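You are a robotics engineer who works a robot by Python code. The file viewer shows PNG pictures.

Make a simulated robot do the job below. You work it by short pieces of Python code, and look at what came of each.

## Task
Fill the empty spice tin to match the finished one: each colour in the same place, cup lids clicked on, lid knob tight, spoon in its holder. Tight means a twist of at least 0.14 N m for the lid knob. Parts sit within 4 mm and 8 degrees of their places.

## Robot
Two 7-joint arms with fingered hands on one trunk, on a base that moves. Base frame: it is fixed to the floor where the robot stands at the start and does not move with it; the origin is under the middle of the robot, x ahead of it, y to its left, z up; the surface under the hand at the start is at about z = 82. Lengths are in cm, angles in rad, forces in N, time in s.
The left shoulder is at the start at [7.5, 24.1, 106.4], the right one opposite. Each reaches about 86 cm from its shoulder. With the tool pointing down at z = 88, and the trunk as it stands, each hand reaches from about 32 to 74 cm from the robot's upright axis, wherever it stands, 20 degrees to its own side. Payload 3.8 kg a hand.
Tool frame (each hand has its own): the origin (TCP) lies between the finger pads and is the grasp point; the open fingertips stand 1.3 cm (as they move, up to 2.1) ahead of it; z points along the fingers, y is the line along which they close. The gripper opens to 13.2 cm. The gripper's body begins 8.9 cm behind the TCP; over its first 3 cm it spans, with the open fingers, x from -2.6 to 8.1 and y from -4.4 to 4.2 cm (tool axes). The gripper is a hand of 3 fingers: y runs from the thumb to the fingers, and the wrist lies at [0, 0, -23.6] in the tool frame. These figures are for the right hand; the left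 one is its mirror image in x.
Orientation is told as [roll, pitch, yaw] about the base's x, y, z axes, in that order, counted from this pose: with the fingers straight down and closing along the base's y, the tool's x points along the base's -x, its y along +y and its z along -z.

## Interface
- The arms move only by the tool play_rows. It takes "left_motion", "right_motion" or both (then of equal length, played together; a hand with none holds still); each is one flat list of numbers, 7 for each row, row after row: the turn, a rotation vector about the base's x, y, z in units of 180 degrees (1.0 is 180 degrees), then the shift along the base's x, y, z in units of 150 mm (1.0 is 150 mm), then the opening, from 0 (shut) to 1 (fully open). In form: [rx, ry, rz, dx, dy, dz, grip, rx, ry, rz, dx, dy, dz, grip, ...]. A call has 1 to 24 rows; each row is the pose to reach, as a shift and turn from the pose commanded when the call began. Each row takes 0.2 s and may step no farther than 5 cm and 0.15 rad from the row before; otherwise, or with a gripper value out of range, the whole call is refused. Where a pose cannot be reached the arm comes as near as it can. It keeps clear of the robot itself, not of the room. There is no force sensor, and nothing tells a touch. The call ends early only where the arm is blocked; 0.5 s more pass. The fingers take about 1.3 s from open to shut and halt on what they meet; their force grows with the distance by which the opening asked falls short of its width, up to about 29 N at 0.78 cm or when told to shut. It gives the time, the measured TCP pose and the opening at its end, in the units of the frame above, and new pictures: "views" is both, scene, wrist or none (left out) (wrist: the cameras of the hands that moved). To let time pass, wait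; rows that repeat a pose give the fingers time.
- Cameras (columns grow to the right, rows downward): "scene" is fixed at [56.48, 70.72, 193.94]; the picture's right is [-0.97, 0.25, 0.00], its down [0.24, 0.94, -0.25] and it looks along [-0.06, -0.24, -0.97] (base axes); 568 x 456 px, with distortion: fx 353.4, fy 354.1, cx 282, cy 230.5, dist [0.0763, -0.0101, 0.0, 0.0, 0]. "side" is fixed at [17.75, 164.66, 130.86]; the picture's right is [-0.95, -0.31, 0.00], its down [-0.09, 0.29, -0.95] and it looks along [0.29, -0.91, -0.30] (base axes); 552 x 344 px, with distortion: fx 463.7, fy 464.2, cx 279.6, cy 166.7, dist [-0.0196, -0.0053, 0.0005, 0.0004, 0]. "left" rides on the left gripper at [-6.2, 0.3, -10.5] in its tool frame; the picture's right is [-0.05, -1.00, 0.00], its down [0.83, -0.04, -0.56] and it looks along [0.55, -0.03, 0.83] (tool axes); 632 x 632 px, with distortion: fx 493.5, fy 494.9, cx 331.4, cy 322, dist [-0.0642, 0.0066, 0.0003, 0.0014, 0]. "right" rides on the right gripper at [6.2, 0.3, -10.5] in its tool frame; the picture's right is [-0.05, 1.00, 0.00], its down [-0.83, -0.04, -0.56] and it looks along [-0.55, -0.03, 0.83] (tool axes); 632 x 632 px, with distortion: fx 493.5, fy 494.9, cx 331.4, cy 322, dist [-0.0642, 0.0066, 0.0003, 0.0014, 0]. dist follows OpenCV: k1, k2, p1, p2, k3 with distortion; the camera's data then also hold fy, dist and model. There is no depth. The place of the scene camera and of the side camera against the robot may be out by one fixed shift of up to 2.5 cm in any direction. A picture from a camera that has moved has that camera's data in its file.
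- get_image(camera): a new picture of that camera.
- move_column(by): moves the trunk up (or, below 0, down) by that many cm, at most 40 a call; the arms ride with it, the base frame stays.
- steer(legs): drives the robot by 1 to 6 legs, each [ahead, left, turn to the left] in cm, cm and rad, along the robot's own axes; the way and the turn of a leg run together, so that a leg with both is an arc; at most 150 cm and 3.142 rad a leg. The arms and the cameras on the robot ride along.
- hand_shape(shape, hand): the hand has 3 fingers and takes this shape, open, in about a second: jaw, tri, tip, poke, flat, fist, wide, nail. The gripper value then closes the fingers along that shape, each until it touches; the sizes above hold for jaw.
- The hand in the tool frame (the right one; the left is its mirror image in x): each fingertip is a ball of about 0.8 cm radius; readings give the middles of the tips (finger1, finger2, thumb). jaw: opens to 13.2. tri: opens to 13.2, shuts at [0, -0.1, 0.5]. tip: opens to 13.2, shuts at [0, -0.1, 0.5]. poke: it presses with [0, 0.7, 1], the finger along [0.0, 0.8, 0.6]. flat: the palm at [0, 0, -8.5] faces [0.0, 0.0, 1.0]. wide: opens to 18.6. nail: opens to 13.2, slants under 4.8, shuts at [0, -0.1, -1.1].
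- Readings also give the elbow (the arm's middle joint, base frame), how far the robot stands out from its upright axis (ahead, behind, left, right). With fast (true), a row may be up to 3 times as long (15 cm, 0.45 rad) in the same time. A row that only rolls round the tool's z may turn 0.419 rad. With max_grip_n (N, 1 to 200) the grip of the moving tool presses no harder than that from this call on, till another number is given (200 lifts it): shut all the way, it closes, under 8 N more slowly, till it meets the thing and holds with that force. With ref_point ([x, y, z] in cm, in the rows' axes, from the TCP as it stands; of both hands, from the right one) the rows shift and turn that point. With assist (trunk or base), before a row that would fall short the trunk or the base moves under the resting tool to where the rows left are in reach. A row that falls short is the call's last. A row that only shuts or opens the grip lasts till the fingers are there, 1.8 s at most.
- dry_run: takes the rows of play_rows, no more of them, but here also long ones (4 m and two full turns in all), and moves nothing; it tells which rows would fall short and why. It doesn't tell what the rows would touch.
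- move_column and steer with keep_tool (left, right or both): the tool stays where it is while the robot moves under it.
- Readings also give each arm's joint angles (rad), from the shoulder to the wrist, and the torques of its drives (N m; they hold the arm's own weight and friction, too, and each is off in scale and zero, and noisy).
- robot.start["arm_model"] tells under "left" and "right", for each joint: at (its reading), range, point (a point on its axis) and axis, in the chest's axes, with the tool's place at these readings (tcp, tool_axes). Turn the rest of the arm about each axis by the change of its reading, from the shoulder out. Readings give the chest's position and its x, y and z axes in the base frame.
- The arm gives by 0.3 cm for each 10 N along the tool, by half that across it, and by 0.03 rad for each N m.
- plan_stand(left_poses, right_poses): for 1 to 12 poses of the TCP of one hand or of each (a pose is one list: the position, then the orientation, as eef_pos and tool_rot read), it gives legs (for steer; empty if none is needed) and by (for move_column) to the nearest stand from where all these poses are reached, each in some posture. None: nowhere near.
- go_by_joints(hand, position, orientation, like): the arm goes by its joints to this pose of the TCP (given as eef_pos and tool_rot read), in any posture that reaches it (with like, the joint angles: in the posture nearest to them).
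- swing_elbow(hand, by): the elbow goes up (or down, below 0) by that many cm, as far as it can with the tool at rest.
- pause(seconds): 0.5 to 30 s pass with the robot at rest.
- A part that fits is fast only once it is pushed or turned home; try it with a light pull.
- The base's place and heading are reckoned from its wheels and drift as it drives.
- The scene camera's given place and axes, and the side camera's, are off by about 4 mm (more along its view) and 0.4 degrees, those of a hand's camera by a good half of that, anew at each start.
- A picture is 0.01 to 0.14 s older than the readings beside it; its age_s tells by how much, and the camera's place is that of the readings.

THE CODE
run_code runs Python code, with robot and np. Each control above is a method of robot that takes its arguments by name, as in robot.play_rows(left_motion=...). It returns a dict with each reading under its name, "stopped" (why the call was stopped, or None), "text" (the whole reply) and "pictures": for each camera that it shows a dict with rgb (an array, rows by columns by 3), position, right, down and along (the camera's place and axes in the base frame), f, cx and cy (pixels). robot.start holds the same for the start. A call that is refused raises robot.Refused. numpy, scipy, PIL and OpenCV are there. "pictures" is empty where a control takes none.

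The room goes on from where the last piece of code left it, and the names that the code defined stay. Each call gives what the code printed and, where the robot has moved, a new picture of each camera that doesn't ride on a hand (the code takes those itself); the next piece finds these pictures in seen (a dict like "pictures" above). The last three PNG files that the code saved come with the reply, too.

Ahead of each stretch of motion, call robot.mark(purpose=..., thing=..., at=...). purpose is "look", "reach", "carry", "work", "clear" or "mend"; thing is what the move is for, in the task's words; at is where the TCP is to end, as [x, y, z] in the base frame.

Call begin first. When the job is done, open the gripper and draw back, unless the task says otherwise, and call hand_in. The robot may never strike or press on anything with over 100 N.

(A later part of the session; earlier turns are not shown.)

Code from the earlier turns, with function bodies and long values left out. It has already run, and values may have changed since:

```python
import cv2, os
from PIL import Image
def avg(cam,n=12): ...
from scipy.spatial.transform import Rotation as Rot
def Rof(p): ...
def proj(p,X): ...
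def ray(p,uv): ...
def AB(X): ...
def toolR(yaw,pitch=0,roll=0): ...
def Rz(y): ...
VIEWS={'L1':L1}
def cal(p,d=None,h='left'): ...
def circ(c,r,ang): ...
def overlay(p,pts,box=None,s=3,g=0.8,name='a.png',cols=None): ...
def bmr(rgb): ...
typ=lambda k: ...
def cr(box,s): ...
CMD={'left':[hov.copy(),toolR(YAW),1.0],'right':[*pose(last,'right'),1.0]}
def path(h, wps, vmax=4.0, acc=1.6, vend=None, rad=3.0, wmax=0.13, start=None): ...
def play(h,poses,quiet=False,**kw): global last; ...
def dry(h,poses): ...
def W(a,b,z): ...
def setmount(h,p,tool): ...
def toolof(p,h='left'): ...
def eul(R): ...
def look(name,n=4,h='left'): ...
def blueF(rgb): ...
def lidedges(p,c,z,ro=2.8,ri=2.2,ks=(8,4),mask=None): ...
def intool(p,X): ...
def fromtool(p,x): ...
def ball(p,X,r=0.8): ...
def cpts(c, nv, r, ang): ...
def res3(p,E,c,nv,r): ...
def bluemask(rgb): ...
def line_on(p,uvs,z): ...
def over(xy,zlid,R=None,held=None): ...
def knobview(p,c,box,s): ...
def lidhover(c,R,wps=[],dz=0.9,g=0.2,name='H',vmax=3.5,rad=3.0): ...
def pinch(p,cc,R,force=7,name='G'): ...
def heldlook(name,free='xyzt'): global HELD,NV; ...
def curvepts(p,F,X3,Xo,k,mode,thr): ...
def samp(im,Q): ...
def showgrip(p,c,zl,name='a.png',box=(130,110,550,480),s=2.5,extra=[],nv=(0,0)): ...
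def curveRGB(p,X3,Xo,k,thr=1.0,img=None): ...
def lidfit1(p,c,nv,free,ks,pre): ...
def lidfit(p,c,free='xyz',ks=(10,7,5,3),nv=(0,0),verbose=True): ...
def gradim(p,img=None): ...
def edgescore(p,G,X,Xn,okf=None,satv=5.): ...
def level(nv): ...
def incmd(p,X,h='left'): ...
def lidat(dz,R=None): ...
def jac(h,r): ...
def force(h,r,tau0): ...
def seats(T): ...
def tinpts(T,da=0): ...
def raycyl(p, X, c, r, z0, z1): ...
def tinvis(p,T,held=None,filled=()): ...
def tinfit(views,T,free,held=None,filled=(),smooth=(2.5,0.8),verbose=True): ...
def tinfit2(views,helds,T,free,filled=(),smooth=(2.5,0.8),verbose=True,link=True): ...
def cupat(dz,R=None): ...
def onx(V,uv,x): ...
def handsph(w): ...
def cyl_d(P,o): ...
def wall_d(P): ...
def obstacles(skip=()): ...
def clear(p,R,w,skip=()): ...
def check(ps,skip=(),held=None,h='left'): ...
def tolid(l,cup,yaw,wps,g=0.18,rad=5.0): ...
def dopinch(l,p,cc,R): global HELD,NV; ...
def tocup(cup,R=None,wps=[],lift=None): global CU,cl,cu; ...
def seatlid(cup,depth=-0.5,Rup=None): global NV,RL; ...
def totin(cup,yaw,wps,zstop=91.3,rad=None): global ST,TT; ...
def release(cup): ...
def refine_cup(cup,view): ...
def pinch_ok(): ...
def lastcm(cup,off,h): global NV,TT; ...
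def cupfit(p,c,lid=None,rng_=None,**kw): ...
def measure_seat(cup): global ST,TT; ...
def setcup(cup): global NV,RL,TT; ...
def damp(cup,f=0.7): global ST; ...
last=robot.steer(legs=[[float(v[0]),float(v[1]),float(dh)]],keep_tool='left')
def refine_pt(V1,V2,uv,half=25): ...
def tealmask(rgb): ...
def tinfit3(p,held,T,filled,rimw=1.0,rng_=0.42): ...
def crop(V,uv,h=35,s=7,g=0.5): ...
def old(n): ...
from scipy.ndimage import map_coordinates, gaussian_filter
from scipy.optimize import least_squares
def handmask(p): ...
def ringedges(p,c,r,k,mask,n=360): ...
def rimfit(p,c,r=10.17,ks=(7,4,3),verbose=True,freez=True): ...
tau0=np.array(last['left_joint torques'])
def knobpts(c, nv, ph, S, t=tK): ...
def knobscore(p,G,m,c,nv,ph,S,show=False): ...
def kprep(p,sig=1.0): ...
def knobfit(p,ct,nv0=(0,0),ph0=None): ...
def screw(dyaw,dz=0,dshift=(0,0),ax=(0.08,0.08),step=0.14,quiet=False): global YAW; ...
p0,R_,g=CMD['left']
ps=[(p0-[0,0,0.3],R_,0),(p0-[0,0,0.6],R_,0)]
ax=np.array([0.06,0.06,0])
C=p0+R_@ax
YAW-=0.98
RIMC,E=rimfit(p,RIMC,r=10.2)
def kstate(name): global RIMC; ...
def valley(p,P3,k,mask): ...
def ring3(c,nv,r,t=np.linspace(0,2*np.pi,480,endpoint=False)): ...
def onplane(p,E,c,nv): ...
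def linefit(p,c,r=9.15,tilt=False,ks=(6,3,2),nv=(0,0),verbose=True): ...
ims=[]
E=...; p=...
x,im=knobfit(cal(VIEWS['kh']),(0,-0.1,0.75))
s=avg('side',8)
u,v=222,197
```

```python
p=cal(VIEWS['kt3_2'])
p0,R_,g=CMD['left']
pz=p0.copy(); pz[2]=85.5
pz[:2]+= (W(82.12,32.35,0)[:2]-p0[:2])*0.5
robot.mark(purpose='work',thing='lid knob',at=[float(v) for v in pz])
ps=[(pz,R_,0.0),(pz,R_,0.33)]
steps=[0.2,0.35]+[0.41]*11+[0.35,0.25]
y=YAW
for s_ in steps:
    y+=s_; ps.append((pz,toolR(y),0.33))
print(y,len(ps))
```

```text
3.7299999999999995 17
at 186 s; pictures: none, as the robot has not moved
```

```python
def mkrows(p0,Rc,poses):
    rows=[]; prev=np.zeros(3)
    for p,R,g in poses:
        rv=Rot.from_matrix(R@Rc.T).as_rotvec(); n=np.linalg.norm(rv)
        if n>1e-6 and np.linalg.norm(prev)>2.0:
            alt=rv/n*(n-2*np.pi)
            if np.linalg.norm(alt-prev)<np.linalg.norm(rv-prev): rv=alt
        prev=rv
        rows+=list(rv/np.pi)+list((np.asarray(p)-p0)/15)+[float(g)]
    return [float(x) for x in rows]
rows=mkrows(CMD['left'][0],CMD['left'][1],ps); print(np.array(rows).reshape(-1,7)[:,2])
t=robot.dry_run(left_motion=rows)['text'].split('\n')[0]; print(t)
if 'every row' in t:
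    play('left',ps); YAW=y
    p=cal(look('kw'))
    v,E=linefit(p,np.r_[RIMC[:2],83.12],r=9.2,ks=(10,6,3,2))
    x,im=knobfit(p,(0.1,0.05,0.2)); print('knob top over line',x[2]-v[2]); Image.fromarray(im).save('a.png')
```

```text
[0.   0.   0.06 0.18 0.31 0.44 0.57 0.7  0.83 0.96 1.09 1.22 1.35 1.48 1.61 1.72 1.8 ]
every row is in reach
t 190.9 AB [82.26 32.38 85.64] rot [0.005, 0.0, -2.557] w 4.38 q [ 1.67  1.57 -1.25  1.36 -1.4   1.47  2.8 ] elb [ 62.74  54.97 111.53] tq [10.71  5.9   5.94 -0.05  0.12  0.04  0.1 ] tips [[-1.29, 2.99, 0.6], [1.19, 3.04, 0.58], [-0.05, -3.07, 0.33]]  
   err [ 0.09 -0.01  0.14]
kw tool [82.27 32.25 85.66] [0.0027, 0.0018, -2.5568] err [ 0.09 -0.13  0.16] 0
line [82.25 32.31 83.11] tool [-0.01, -0.067, 2.549] tilt [-0.0, 0.0] n 183 med 0.0115
knob top [ 0.1  -0.03  0.26] bottom [ 0.11 -0.04  1.85] up in tool [-0.01  0.01 -1.  ] world tilt [-0.   -0.01] ph 0.096 score 1285
knob top over line 2.2938140511805045
at 191 s; pictures: scene, side, a.png
```

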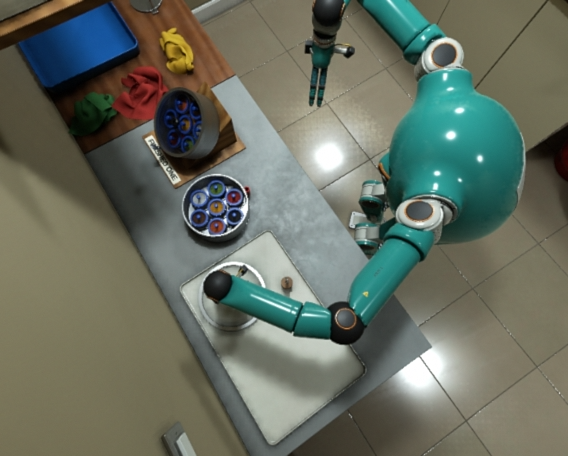

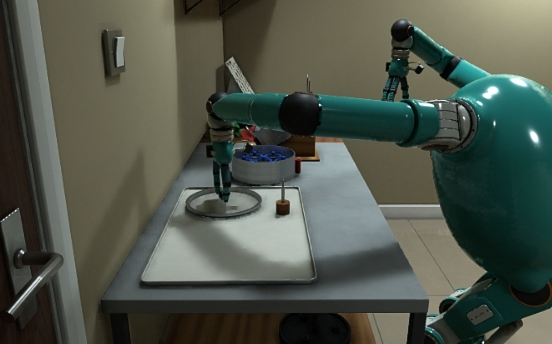

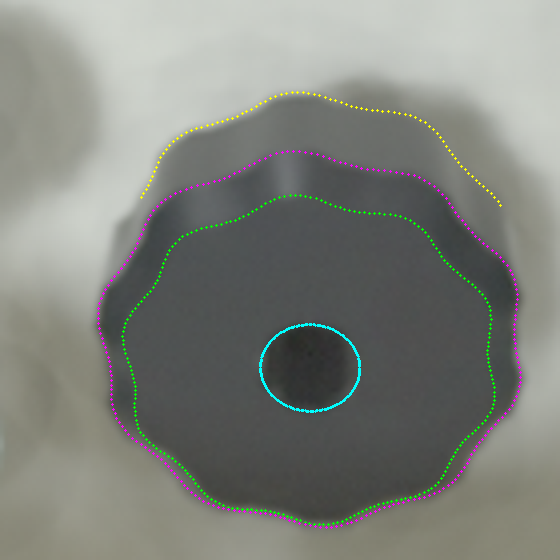

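```python
def roll(dyaw,step=0.35,pre=None):
    global YAW
    ps=list(pre or []); p0,R_,g=ps[-1] if ps else CMD['left']; n=int(np.ceil(abs(dyaw)/step-1e-6))
    ps+=[(p0,toolR(YAW+dyaw*i/n),g) for i in range(1,n+1)]
    play('left',ps); YAW+=dyaw; r=last; dy=(r['left_tool_rot'][2]-YAW+np.pi)%(2*np.pi)-np.pi
    print('yaw',round(YAW,3),'yaw err',round(dy,4),'F',force('left',r,tau0),'t7',r['left_joint torques'][6]); return r['left_joint torques'][6],dy
LINE=v[:3]
def lstate(name):
    global LINE
    p=cal(look(name)); v,E=linefit(p,LINE,r=9.2,ks=(10,6,3,2)); LINE=v[:3]; return p
p0,R_,g=CMD['left']; pg=p0+R_@np.array([0,-0.12,0])
robot.mark(purpose='work',thing='lid knob',at=[float(v) for v in pg-[0,0,0.5]])
pre=[(pg,R_,0.3),(pg,R_,0.0),(pg-[0,0,0.55],R_,0.0)]
for i in range(4):
    t7,dy=roll(-1.4,pre=pre if i==0 else None)
    p=lstate('kt4_%d'%i)
    if abs(t7)>0.17: break
overlay(p,[],None,2,0.7,'b.png');
```

```text
t 193.8 AB [82.38 32.4  85.44] rot [0.003, 0.002, 2.328] w 2.05 q [ 1.63  1.56 -1.2   1.35 -1.41  1.48  1.39] elb [ 62.96  55.12 111.32] tq [ 8.16  4.48  3.16  1.93  0.94  0.72 -0.05] tips [[-1.15, 1.61, 0.36], [1.25, 1.52, 0.42], [0.01, -1.84, 0.3]]  
   err [ 0.23 -0.1   0.49]
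yaw 2.33 yaw err -0.002 F [-4.7  -0.72 -4.86] t7 -0.05
kt4_0 tool [82.4  32.34 85.45] [0.0044, 0.0032, 2.3272] err [ 0.26 -0.16  0.5 ] 0
line [82.41 32.35 83.12] tool [-0.016, -0.016, 2.323] tilt [-0.0, 0.0] n 152 med 0.0069
t 195.1 AB [82.38 32.26 85.46] rot [0.0, 0.001, 0.928] w 2.05 q [ 1.63  1.56 -1.2   1.35 -1.42  1.49 -0.  ] elb [ 63.05  54.91 110.84] tq [ 7.18  5.49  2.88  0.79  0.44  0.85 -0.05] tips [[-1.15, 1.61, 0.36], [1.25, 1.52, 0.42], [0.01, -1.84, 0.3]]  
   err [ 0.24 -0.24  0.51]
yaw 0.93 yaw err -0.002 F [-3.8   1.48 -5.55] t7 -0.05
kt4_1 tool [82.34 32.32 85.46] [-0.0008, 0.0021, 0.9275] err [ 0.2  -0.18  0.51] 3
line [82.4  32.32 83.15] tool [-0.052, -0.03, 2.312] tilt [0.0, -0.0] n 96 med 0.0087
t 196.4 AB [82.06 32.28 85.4 ] rot [0.003, -0.002, -0.472] w 2.05 q [ 1.59  1.56 -1.15  1.36 -1.44  1.5  -1.39] elb [ 62.93  55.41 111.01] tq [ 7.41  7.01  3.38 -0.08 -0.3   0.37  0.03] tips [[-1.15, 1.61, 0.36], [1.25, 1.52, 0.42], [0.01, -1.84, 0.3]]  
   err [-0.09 -0.22  0.45]
yaw -0.47 yaw err -0.002 F [-0.29  3.01 -4.85] t7 0.03
kt4_2 tool [82.12 32.18 85.39] [0.0058, -0.0021, -0.4749] err [-0.03 -0.32  0.44] 2
line [82.17 32.15 83.09] tool [-0.05, 0.005, 2.292] tilt [0.0001, 0.0] n 139 med 0.008
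t 198.0 AB [82.06 32.46 85.37] rot [0.008, 0.0, -1.874] w 2.05 q [ 1.55  1.56 -1.11  1.36 -1.45  1.5  -2.79] elb [ 62.84  55.64 110.53] tq [ 8.65  6.5   4.46 -0.11 -0.45 -0.3   0.07] tips [[-1.15, 1.61, 0.36], [1.25, 1.52, 0.42], [0.01, -1.84, 0.3]]  
   err [-0.09 -0.04  0.42]
yaw -1.87 yaw err -0.004 F [ 2.33  1.58 -3.97] t7 0.07
kt4_3 tool [82.12 32.4  85.34] [0.0069, 0.0011, -1.8752] err [-0.03 -0.1   0.39] 0
line [82.13 32.35 83.11] tool [-0.031, 0.019, 2.231] tilt [0.0, 0.0] n 152 med 0.0123
at 198 s; pictures: scene, side, b.png
```

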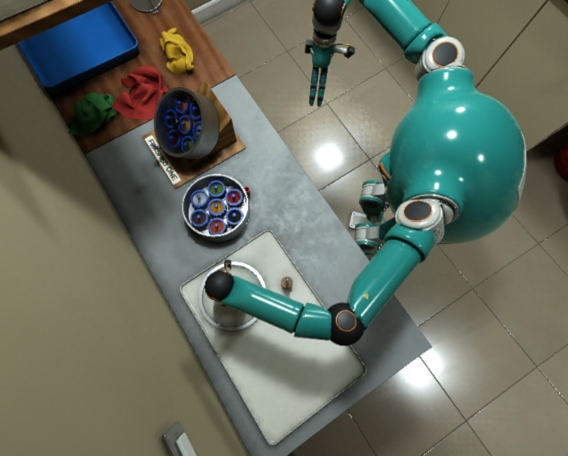

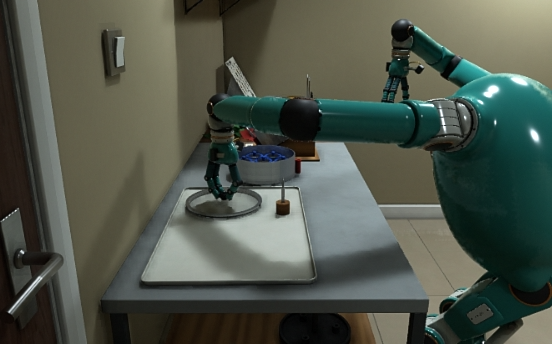

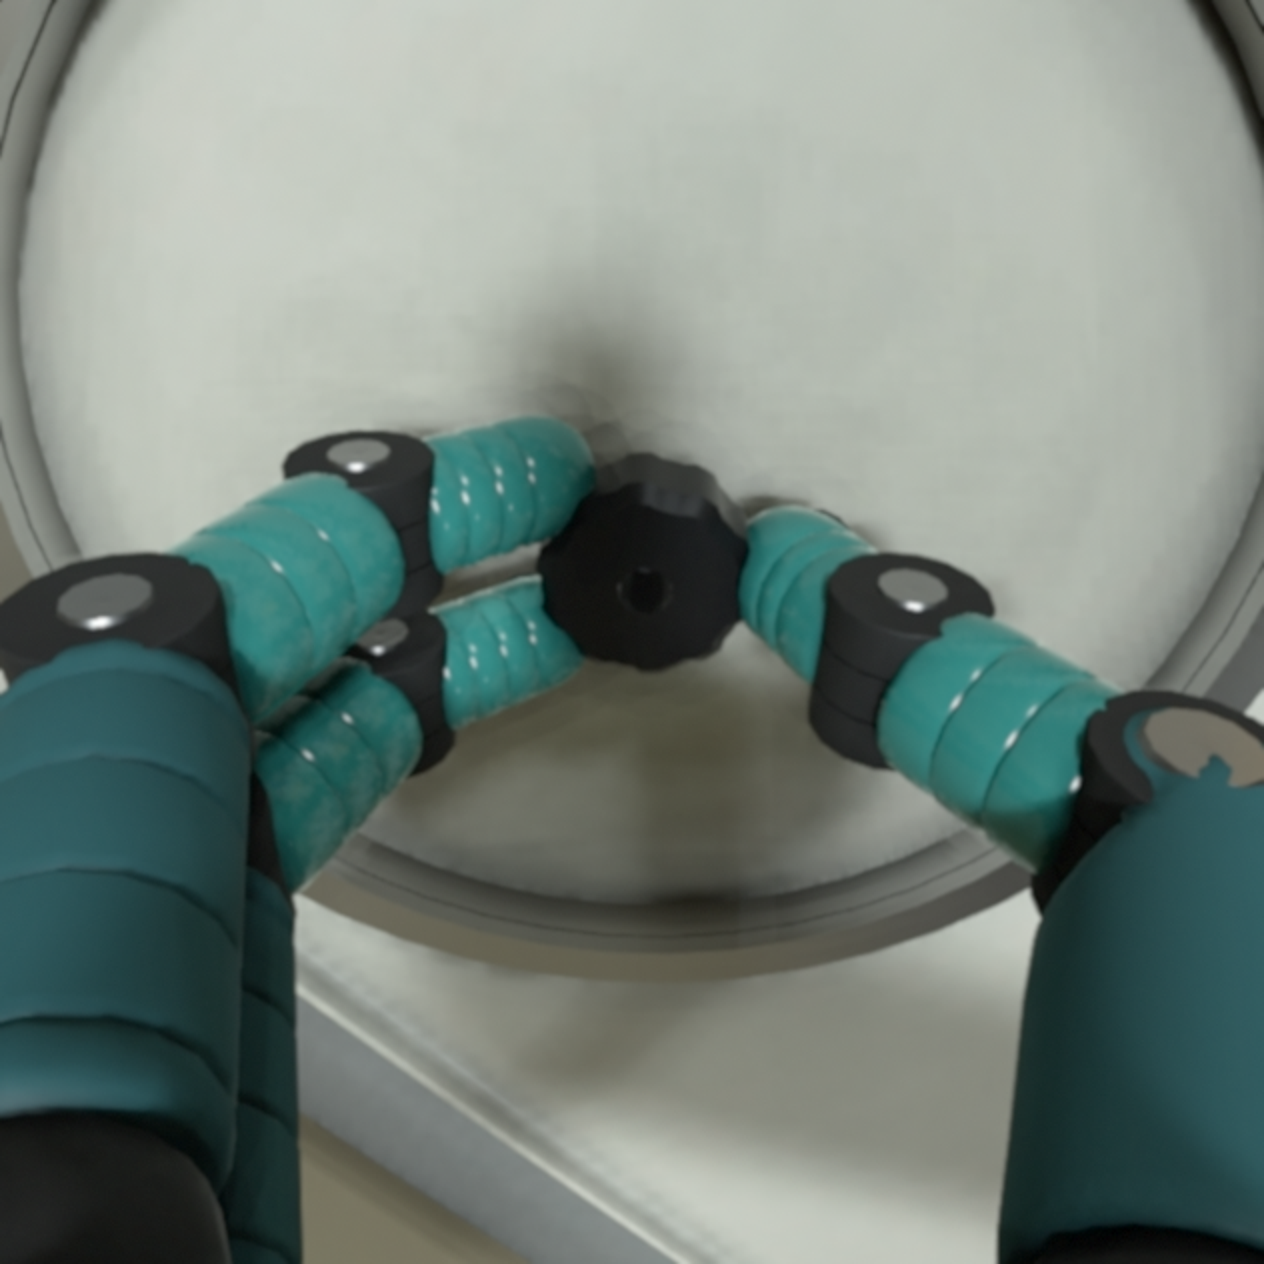

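```python
def rewind(zc,total=5.6,zp=0.6):
    global YAW
    p0,R_,g=CMD['left']; pz=p0.copy(); pz[2]=zc
    ps=[(pz,R_,0.0),(pz,R_,0.33)]; st=np.array([0.22,0.36]+[0.41]*max(0,int(np.ceil((total-1.2)/0.41)))+[0.36,0.26]); st*=total/st.sum(); y=YAW
    for s_ in st:
        y+=s_; ps.append((pz,toolR(y),0.33))
    ps+=[(pz,toolR(y),0.0),(pz-[0,0,zp],toolR(y),0.0)]
    YAW=y; return ps
robot.mark(purpose='work',thing='lid knob',at=[float(v) for v in np.r_[CMD['left'][0][:2],84.8]])
pre=rewind(85.4)
for i in range(4):
    t7,dy=roll(-1.4,pre=pre if i==0 else None)
    p=lstate('kt5_%d'%i)
    if abs(t7)>0.15: break
overlay(p,[],None,2,0.7,'b.png');
```

```text
t 205.4 AB [82.4  32.47 85.37] rot [0.003, 0.003, 2.332] w 2.06 q [ 1.67  1.58 -1.24  1.35 -1.4   1.48  1.4 ] elb [ 63.13  55.29 111.42] tq [ 7.49  4.14  3.39  1.32  0.72  0.33 -0.05] tips [[-1.2, 1.52, 0.39], [1.25, 1.52, 0.42], [0.01, -1.84, 0.3]]  
   err [ 0.25 -0.03  0.57]
yaw 2.33 yaw err 0.002 F [-2.75 -0.9  -6.67] t7 -0.05
kt5_0 tool [82.26 32.44 85.3 ] [0.0033, 0.0026, 2.3317] err [ 0.11 -0.05  0.5 ] 0
line [82.31 32.48 83.07] tool [-0.018, -0.07, 2.222] tilt [-0.0, 0.0] n 150 med 0.0095
t 206.5 AB [82.27 32.43 85.43] rot [0.002, -0.003, 0.931] w 2.09 q [ 1.64  1.57 -1.2   1.35 -1.42  1.49  0.  ] elb [ 63.01  55.1  110.74] tq [ 7.38  6.    3.2   1.48  0.35  0.61 -0.06] tips [[-1.2, 1.52, 0.39], [1.25, 1.52, 0.42], [0.01, -1.84, 0.3]]  
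   err [ 0.12 -0.07  0.63]
yaw 0.93 yaw err 0.001 F [-2.91  1.26 -5.21] t7 -0.06
kt5_1 tool [82.31 32.4  85.39] [0.0018, -0.0013, 0.9289] err [ 0.16 -0.1   0.59] 2
line [82.35 32.4  83.17] tool [-0.029, -0.032, 2.223] tilt [0.0, -0.0] n 104 med 0.0104
t 207.7 AB [82.27 32.36 85.21] rot [0.009, -0.005, -0.473] w 2.09 q [ 1.59  1.56 -1.15  1.37 -1.44  1.49 -1.39] elb [ 63.02  55.32 110.76] tq [ 7.77  6.58  3.59  0.54 -0.07  0.33 -0.04] tips [[-1.2, 1.52, 0.39], [1.25, 1.52, 0.42], [0.01, -1.84, 0.3]]  
   err [ 0.12 -0.13  0.41]
yaw -0.47 yaw err -0.003 F [-0.78  2.05 -4.5 ] t7 -0.04
kt5_2 tool [82.12 32.32 85.23] [0.0079, -0.0038, -0.4729] err [-0.03 -0.18  0.43] 0
line [82.11 32.31 83.04] tool [-0.001, -0.031, 2.193] tilt [0.0001, 0.0] n 147 med 0.0115
t 209.0 AB [82.05 32.34 85.24] rot [0.008, -0.003, -1.868] w 2.08 q [ 1.56  1.56 -1.11  1.37 -1.44  1.49 -2.79] elb [ 63.19  55.84 110.37] tq [ 8.21  6.29  4.1   0.68 -0.14 -0.09 -0.05] tips [[-1.2, 1.52, 0.39], [1.25, 1.52, 0.42], [0.01, -1.84, 0.3]]  
   err [-0.1  -0.16  0.44]
yaw -1.87 yaw err 0.002 F [ 0.75  1.14 -4.45] t7 -0.05
kt5_3 tool [82.08 32.39 85.26] [0.0076, -0.002, -1.8698] err [-0.07 -0.11  0.46] 1
line [82.05 32.39 83.11] tool [-0.01, -0.047, 2.148] tilt [0.0, 0.0] n 152 med 0.0107
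at 209 s; pictures: scene, side, b.png
```

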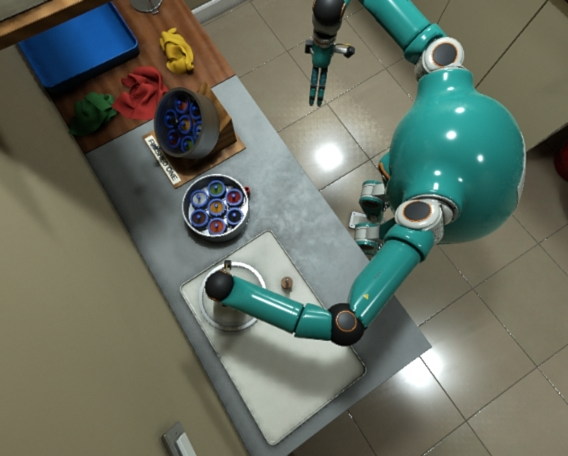

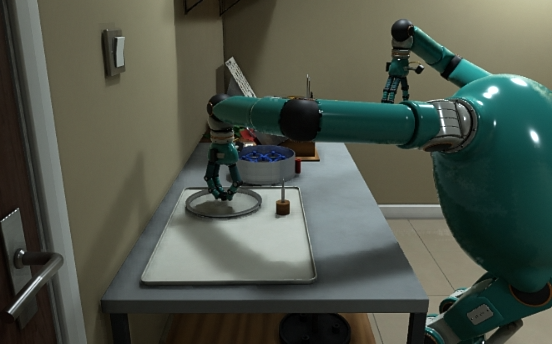

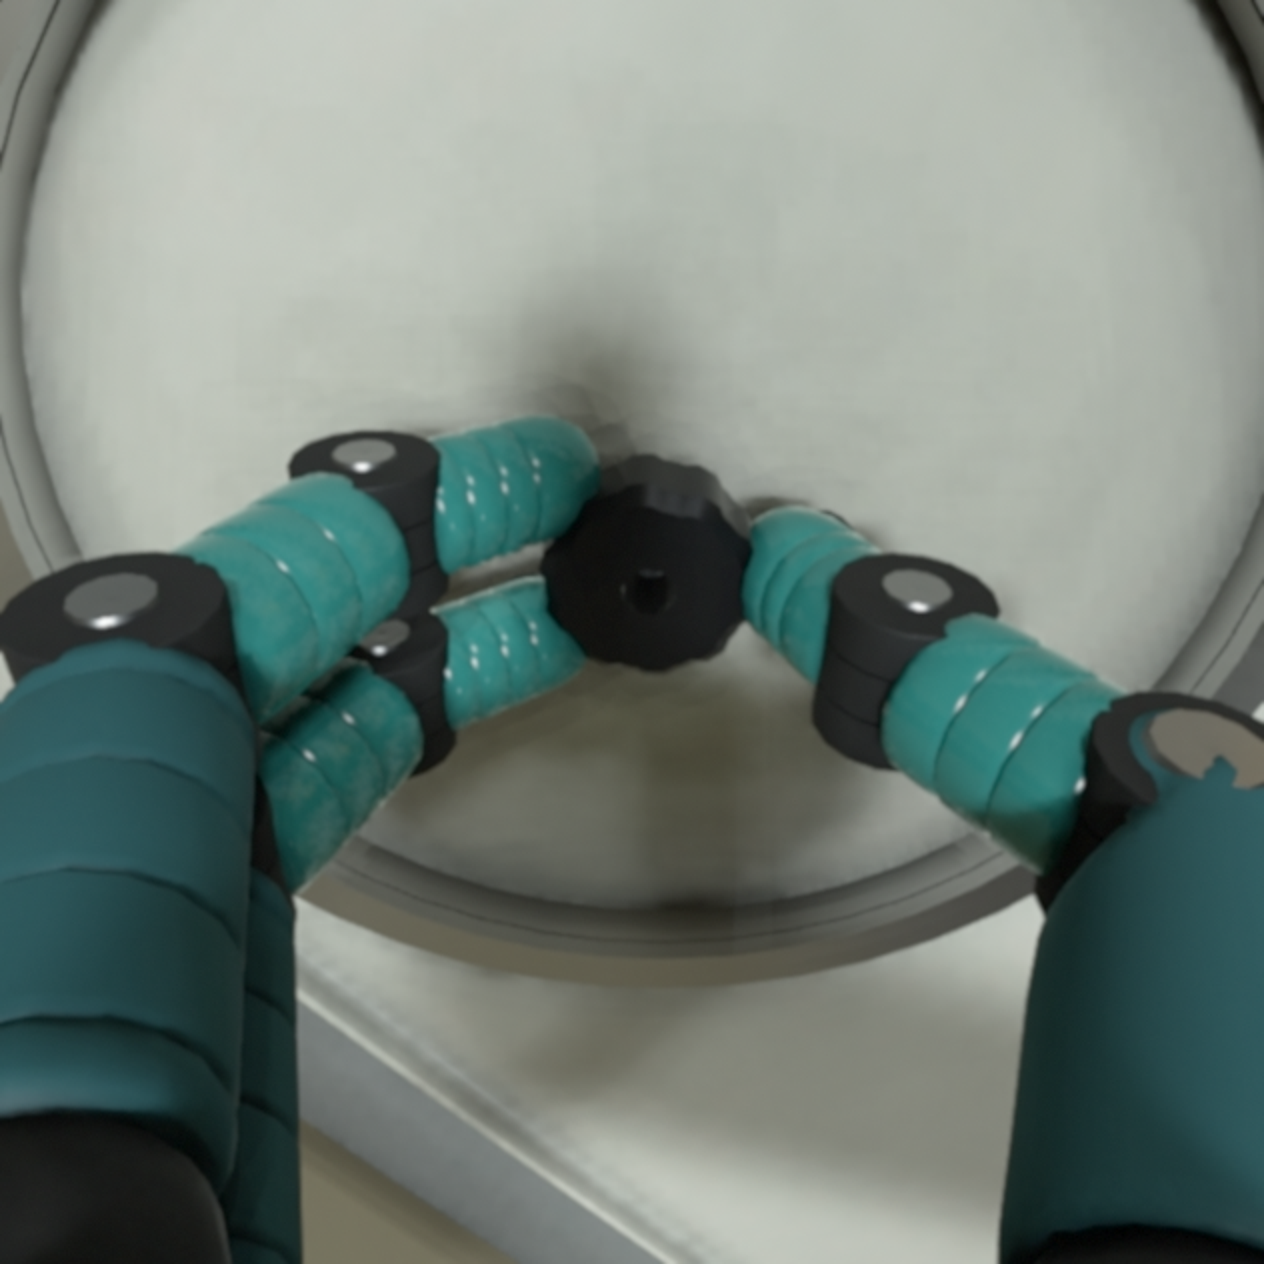

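```python
ims=[]
for n in ['kt3_2','kw','kt4_3','kt5_3']:
    p=cal(VIEWS[n]); v,E=linefit(p,LINE,r=9.2,ks=(10,6,3,2),verbose=False); x,im=knobfit(p,(0.1,0.05,0.15)); print(n,'top over line',round(x[2]-v[2],3), 'rel xy',AB(x[:3]-v[:3]))
    ims.append(overlay(p,[],(258,215,388,345),4,0.35,None))
Image.fromarray(np.vstack([np.hstack(ims[:2]),np.hstack(ims[2:])])).save('a.png')
s=avg('side',8); u,v=222,197
Image.fromarray(overlay(s,[],(u-25,v-22,u+25,v+14),22,0.7,None)).save('b.png')
```

```text
knob top [0.17 0.09 0.41] bottom [ 0.21 -0.02  2.01] up in tool [-0.02  0.07 -1.  ] world tilt [ 0.04 -0.04] ph 0.094 score 768
kt3_2 top over line 2.165 rel xy [0.16 0.1  2.16]
knob top [ 0.1  -0.03  0.25] bottom [ 0.11 -0.04  1.85] up in tool [-0.01  0.01 -1.  ] world tilt [-0.   -0.01] ph 0.724 score 1285
kw top over line 2.296 rel xy [ 0.11 -0.01  2.3 ]
knob top [0.1  0.08 0.07] bottom [0.12 0.   1.67] up in tool [-0.01  0.05 -1.  ] world tilt [ 0.04 -0.03] ph 0.117 score 784
kt4_3 top over line 2.159 rel xy [0.11 0.08 2.16]
knob top [ 0.19 -0.01  0.23] bottom [ 0.25 -0.08  1.83] up in tool [-0.03  0.04 -1.  ] world tilt [ 0.03 -0.04] ph 0.133 score 778
kt5_3 top over line 1.916 rel xy [0.14 0.15 1.92]
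at 209 s; pictures: a.png, b.png
```

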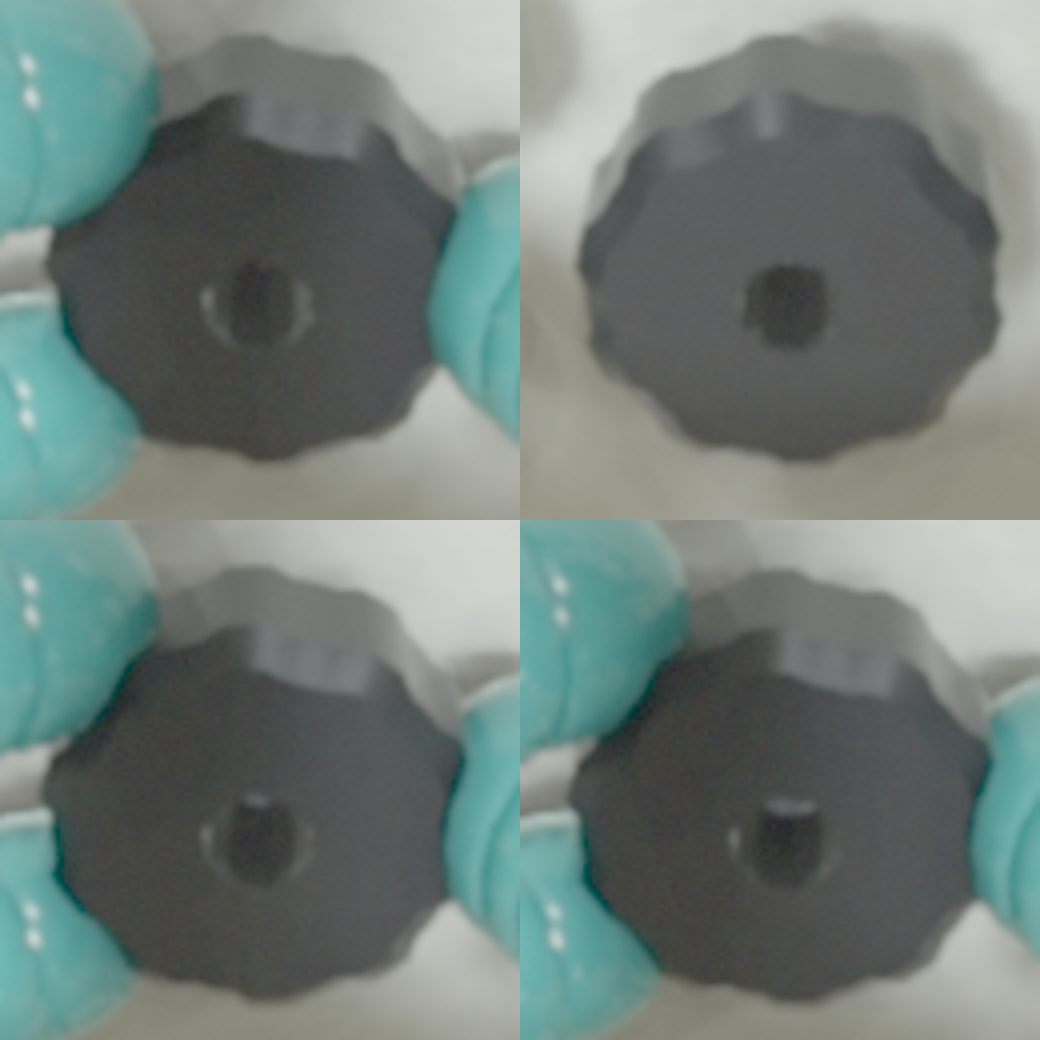

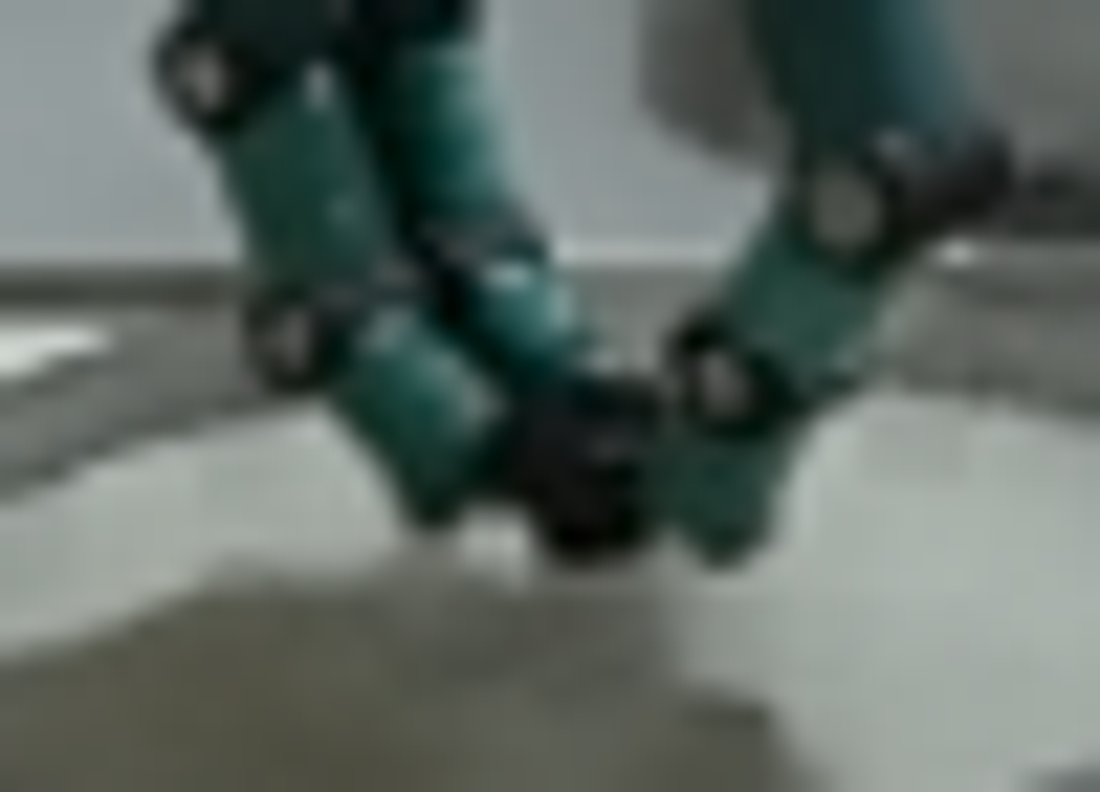

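```python
robot.mark(purpose='work',thing='lid knob',at=[float(v) for v in np.r_[CMD['left'][0][:2],84.65]])
pre=rewind(85.35,zp=0.7)
for i in range(4):
    t7,dy=roll(-1.4,pre=pre if i==0 else None)
    p=lstate('kt6_%d'%i)
    if abs(t7)>0.15: break
overlay(p,[],None,2,0.7,'b.png'); overlay(p,[],(258,215,388,345),4,0.35,'a.png');
```

```text
t 216.1 AB [82.21 32.65 84.97] rot [0.003, 0.0, 2.323] w 2.15 q [ 1.65  1.58 -1.24  1.36 -1.4   1.46  1.39] elb [ 62.95  55.63 111.18] tq [10.04  5.04  5.65  1.51  0.61 -0.13 -0.04] tips [[-1.13, 1.38, 0.4], [1.19, 1.65, 0.53], [-0.01, -1.9, 0.35]]  
   err [0.06 0.15 0.32]
yaw 2.33 yaw err -0.007 F [-1.02 -1.77 -1.53] t7 -0.04
kt6_0 tool [82.14 32.64 84.94] [0.002, -0.0007, 2.3235] err [-0.01  0.14  0.29] 0
line [82.28 32.62 83.13] tool [0.086, -0.125, 1.813] tilt [0.0, 0.0] n 141 med 0.0122
t 217.2 AB [82.21 32.43 84.91] rot [0.0, -0.003, 0.926] w 2.2 q [ 1.61  1.56 -1.19  1.36 -1.43  1.48  0.  ] elb [ 62.92  55.28 111.15] tq [ 9.28  5.75  4.99  1.07  0.7   0.24 -0.07] tips [[-1.13, 1.38, 0.4], [1.18, 1.65, 0.36], [-0.01, -1.9, 0.35]]  
   err [ 0.06 -0.07  0.26]
yaw 0.93 yaw err -0.004 F [-2.43 -0.72 -1.65] t7 -0.07
kt6_1 tool [82.14 32.37 84.95] [0.0002, -0.0012, 0.9234] err [-0.01 -0.13  0.3 ] 1
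line [82.15 32.24 83.16] tool [0.069, -0.112, 1.795] tilt [-0.0, -0.0] n 105 med 0.01
t 218.5 AB [82.19 32.31 84.78] rot [0.004, -0.004, -0.472] w 2.21 q [ 1.6   1.56 -1.17  1.37 -1.43  1.48 -1.39] elb [ 63.32  54.92 110.67] tq [ 8.46  7.32  4.16  0.39 -0.09  0.42 -0.11] tips [[-1.13, 1.38, 0.4], [1.18, 1.65, 0.36], [-0.01, -1.9, 0.35]]  
   err [ 0.04 -0.19  0.13]
yaw -0.47 yaw err -0.002 F [-1.06  2.39 -2.36] t7 -0.11
kt6_2 tool [82.14 32.35 84.9 ] [0.0031, -0.0035, -0.4764] err [-0.01 -0.14  0.25] 0
line [82.02 32.36 83.1 ] tool [0.095, -0.093, 1.797] tilt [0.0001, 0.0] n 136 med 0.0003
t 219.7 AB [82.17 32.5  84.89] rot [0.004, 0.001, -1.876] w 2.21 q [ 1.57  1.56 -1.14  1.37 -1.44  1.48 -2.79] elb [ 63.01  55.39 110.56] tq [ 9.9   6.7   5.33 -0.28 -0.49 -0.14 -0.1 ] tips [[-1.13, 1.38, 0.4], [1.18, 1.65, 0.36], [-0.01, -1.9, 0.35]]  
   err [0.02 0.   0.24]
yaw -1.87 yaw err -0.006 F [ 1.91  1.77 -1.24] t7 -0.1
kt6_3 tool [81.99 32.44 84.85] [0.0031, -0.0005, -1.8758] err [-0.16 -0.06  0.2 ] 0
line [81.94 32.56 83.07] tool [0.074, -0.118, 1.774] tilt [0.0, 0.0] n 140 med 0.0138
at 220 s; pictures: scene, side, b.png, a.png
```

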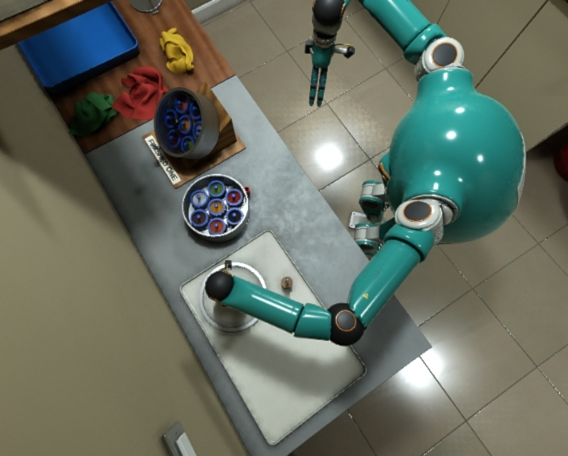

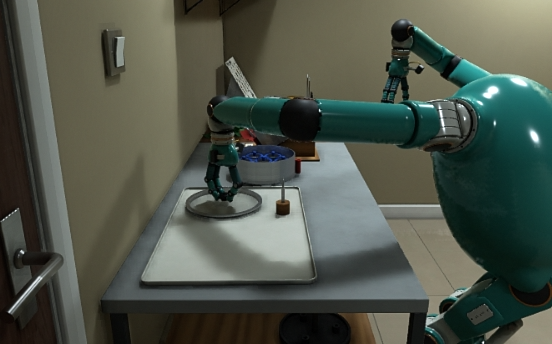

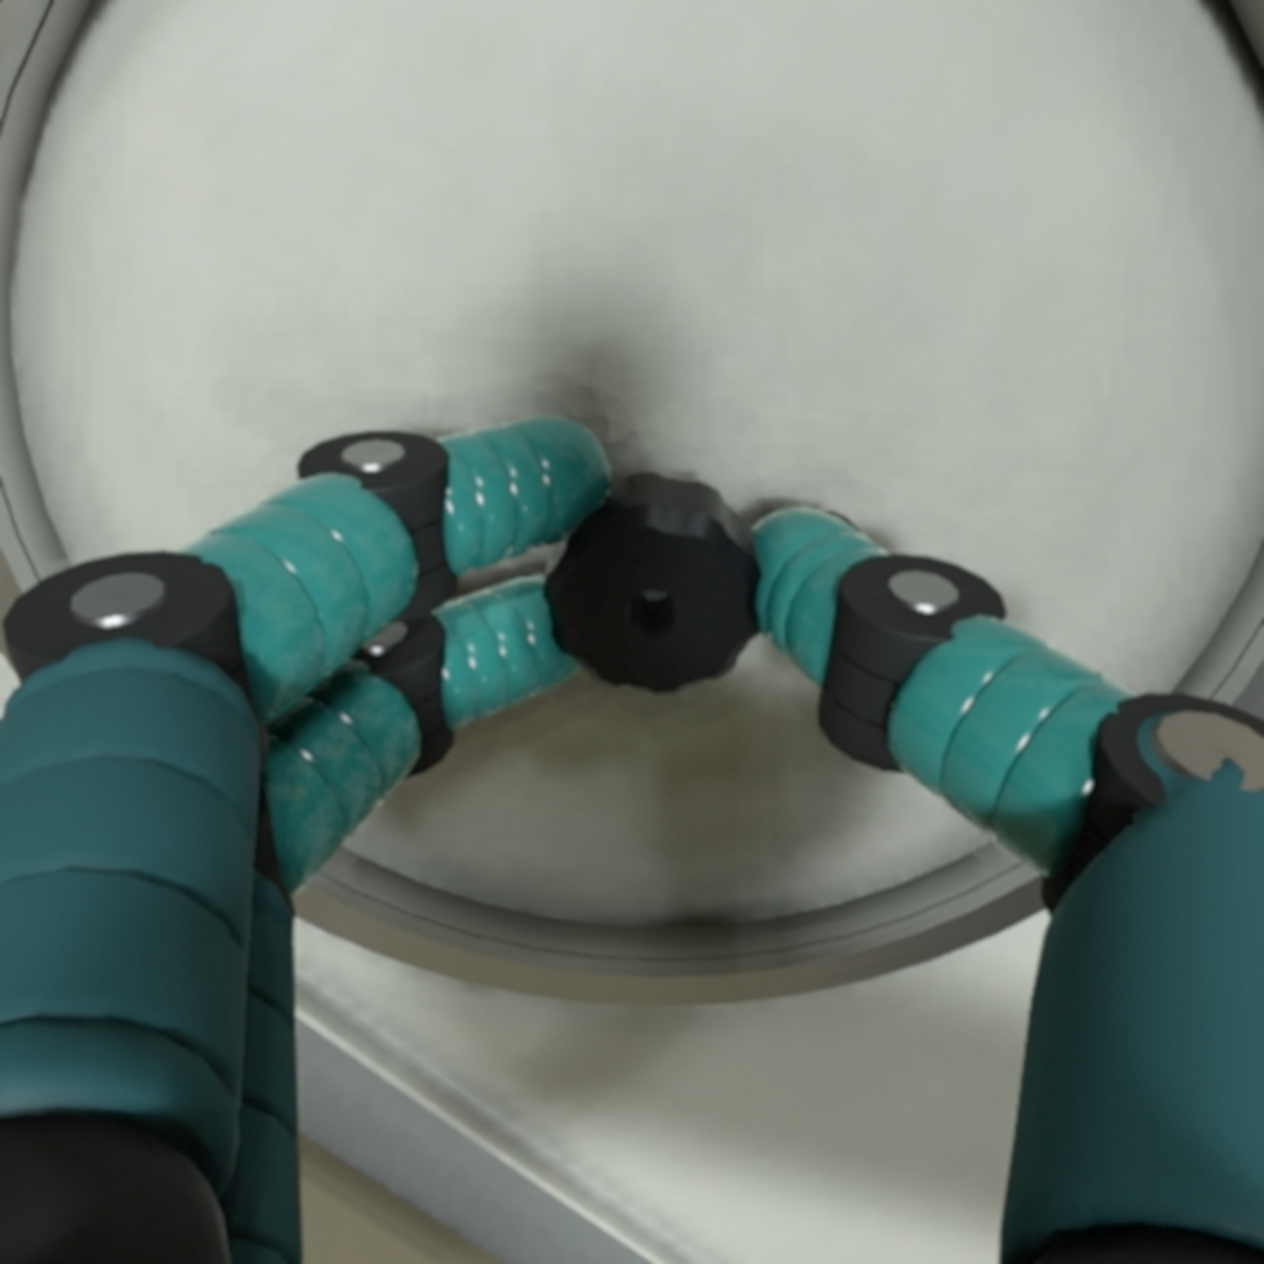

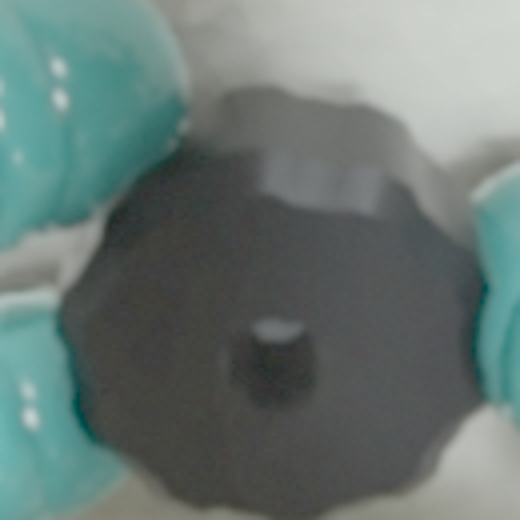

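```python
def facets(n,Ns=range(24,130),N=None):
    p=cal(VIEWS[n]); v,E=linefit(p,LINE,r=9.2,ks=(12,8,4,3,2),verbose=False); v,E=linefit(p,v[:3],r=9.2,tilt=True,ks=(2,),verbose=False)
    X=onplane(p,E,v[:3],v[3:])-v[:3]; t=np.arctan2(X[:,1],X[:,0]); r=np.linalg.norm(X,axis=1)-9.2; ok=abs(r)<0.04; t=t[ok]; r=r[ok]-r[ok].mean()
    if N is None:
        A=np.array([abs((r*np.exp(1j*k*t)).mean()) for k in Ns]); i=np.argsort(-A)[:3]; return [(list(Ns)[j],A[j].round(4)) for j in i]
    z=(r*np.exp(1j*N*t)).mean(); return abs(z),np.angle(z)
for n in ['ko','ko2','ks','kt3_2']: print(n,facets(n))
```

```text
ko [(50, np.float64(0.0033)), (45, np.float64(0.0024)), (47, np.float64(0.0023))]
ko2 [(31, np.float64(0.0025)), (26, np.float64(0.0025)), (57, np.float64(0.0024))]
ks [(25, np.float64(0.0019)), (48, np.float64(0.0018)), (45, np.float64(0.0018))]
kt3_2 [(40, np.float64(0.0102)), (30, np.float64(0.0102)), (28, np.float64(0.0096))]
at 220 s; pictures: none, as the robot has not moved
```

```python
p=cal(VIEWS['kt6_3']); x,im=knobfit(p,(0.15,-0.08,-0.2)); print(x[2]-LINE[2])
robot.mark(purpose='work',thing='lid knob',at=[float(v) for v in np.r_[CMD['left'][0][:2],84.6]])
pre=rewind(85.35)[:-2]
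play('left',pre)
p=lstate('kw2'); x,im=knobfit(p,(0.1,0,0.35)); print('knob top over line',x[2]-LINE[2]); Image.fromarray(im).save('a.png')
overlay(p,[],None,2,0.7,'b.png');
```

```text
knob top [ 0.31 -0.08 -0.1 ] bottom [ 0.33 -0.16  1.5 ] up in tool [-0.01  0.05 -1.  ] world tilt [ 0.04 -0.03] ph 0.199 score 848
1.8688916824581412
t 224.4 AB [82.09 32.46 85.47] rot [0.003, 0.004, -2.557] w 4.5 q [ 1.67  1.58 -1.26  1.37 -1.4   1.47  2.8 ] elb [ 63.3   55.38 111.68] tq [10.54  5.49  5.57  0.12  0.11  0.   -0.01] tips [[-1.26, 2.85, 0.48], [1.14, 3.05, 0.47], [0.0, -3.11, 0.31]]  
   err [-0.06 -0.04  0.12]
kw2 tool [82.15 32.48 85.37] [0.0022, 0.0021, -2.5567] err [-0.   -0.02  0.02] 0
line [82.11 32.79 82.98] tool [0.04, -0.319, 2.396] tilt [-0.0, 0.0] n 200 med 0.0136
knob top [ 0.18 -0.29  0.39] bottom [ 0.19 -0.31  1.99] up in tool [-0.    0.01 -1.  ] world tilt [ 0.   -0.01] ph 0.806 score 1279
knob top over line 2.011490775472879
at 224 s; pictures: scene, side, a.png, b.png
```

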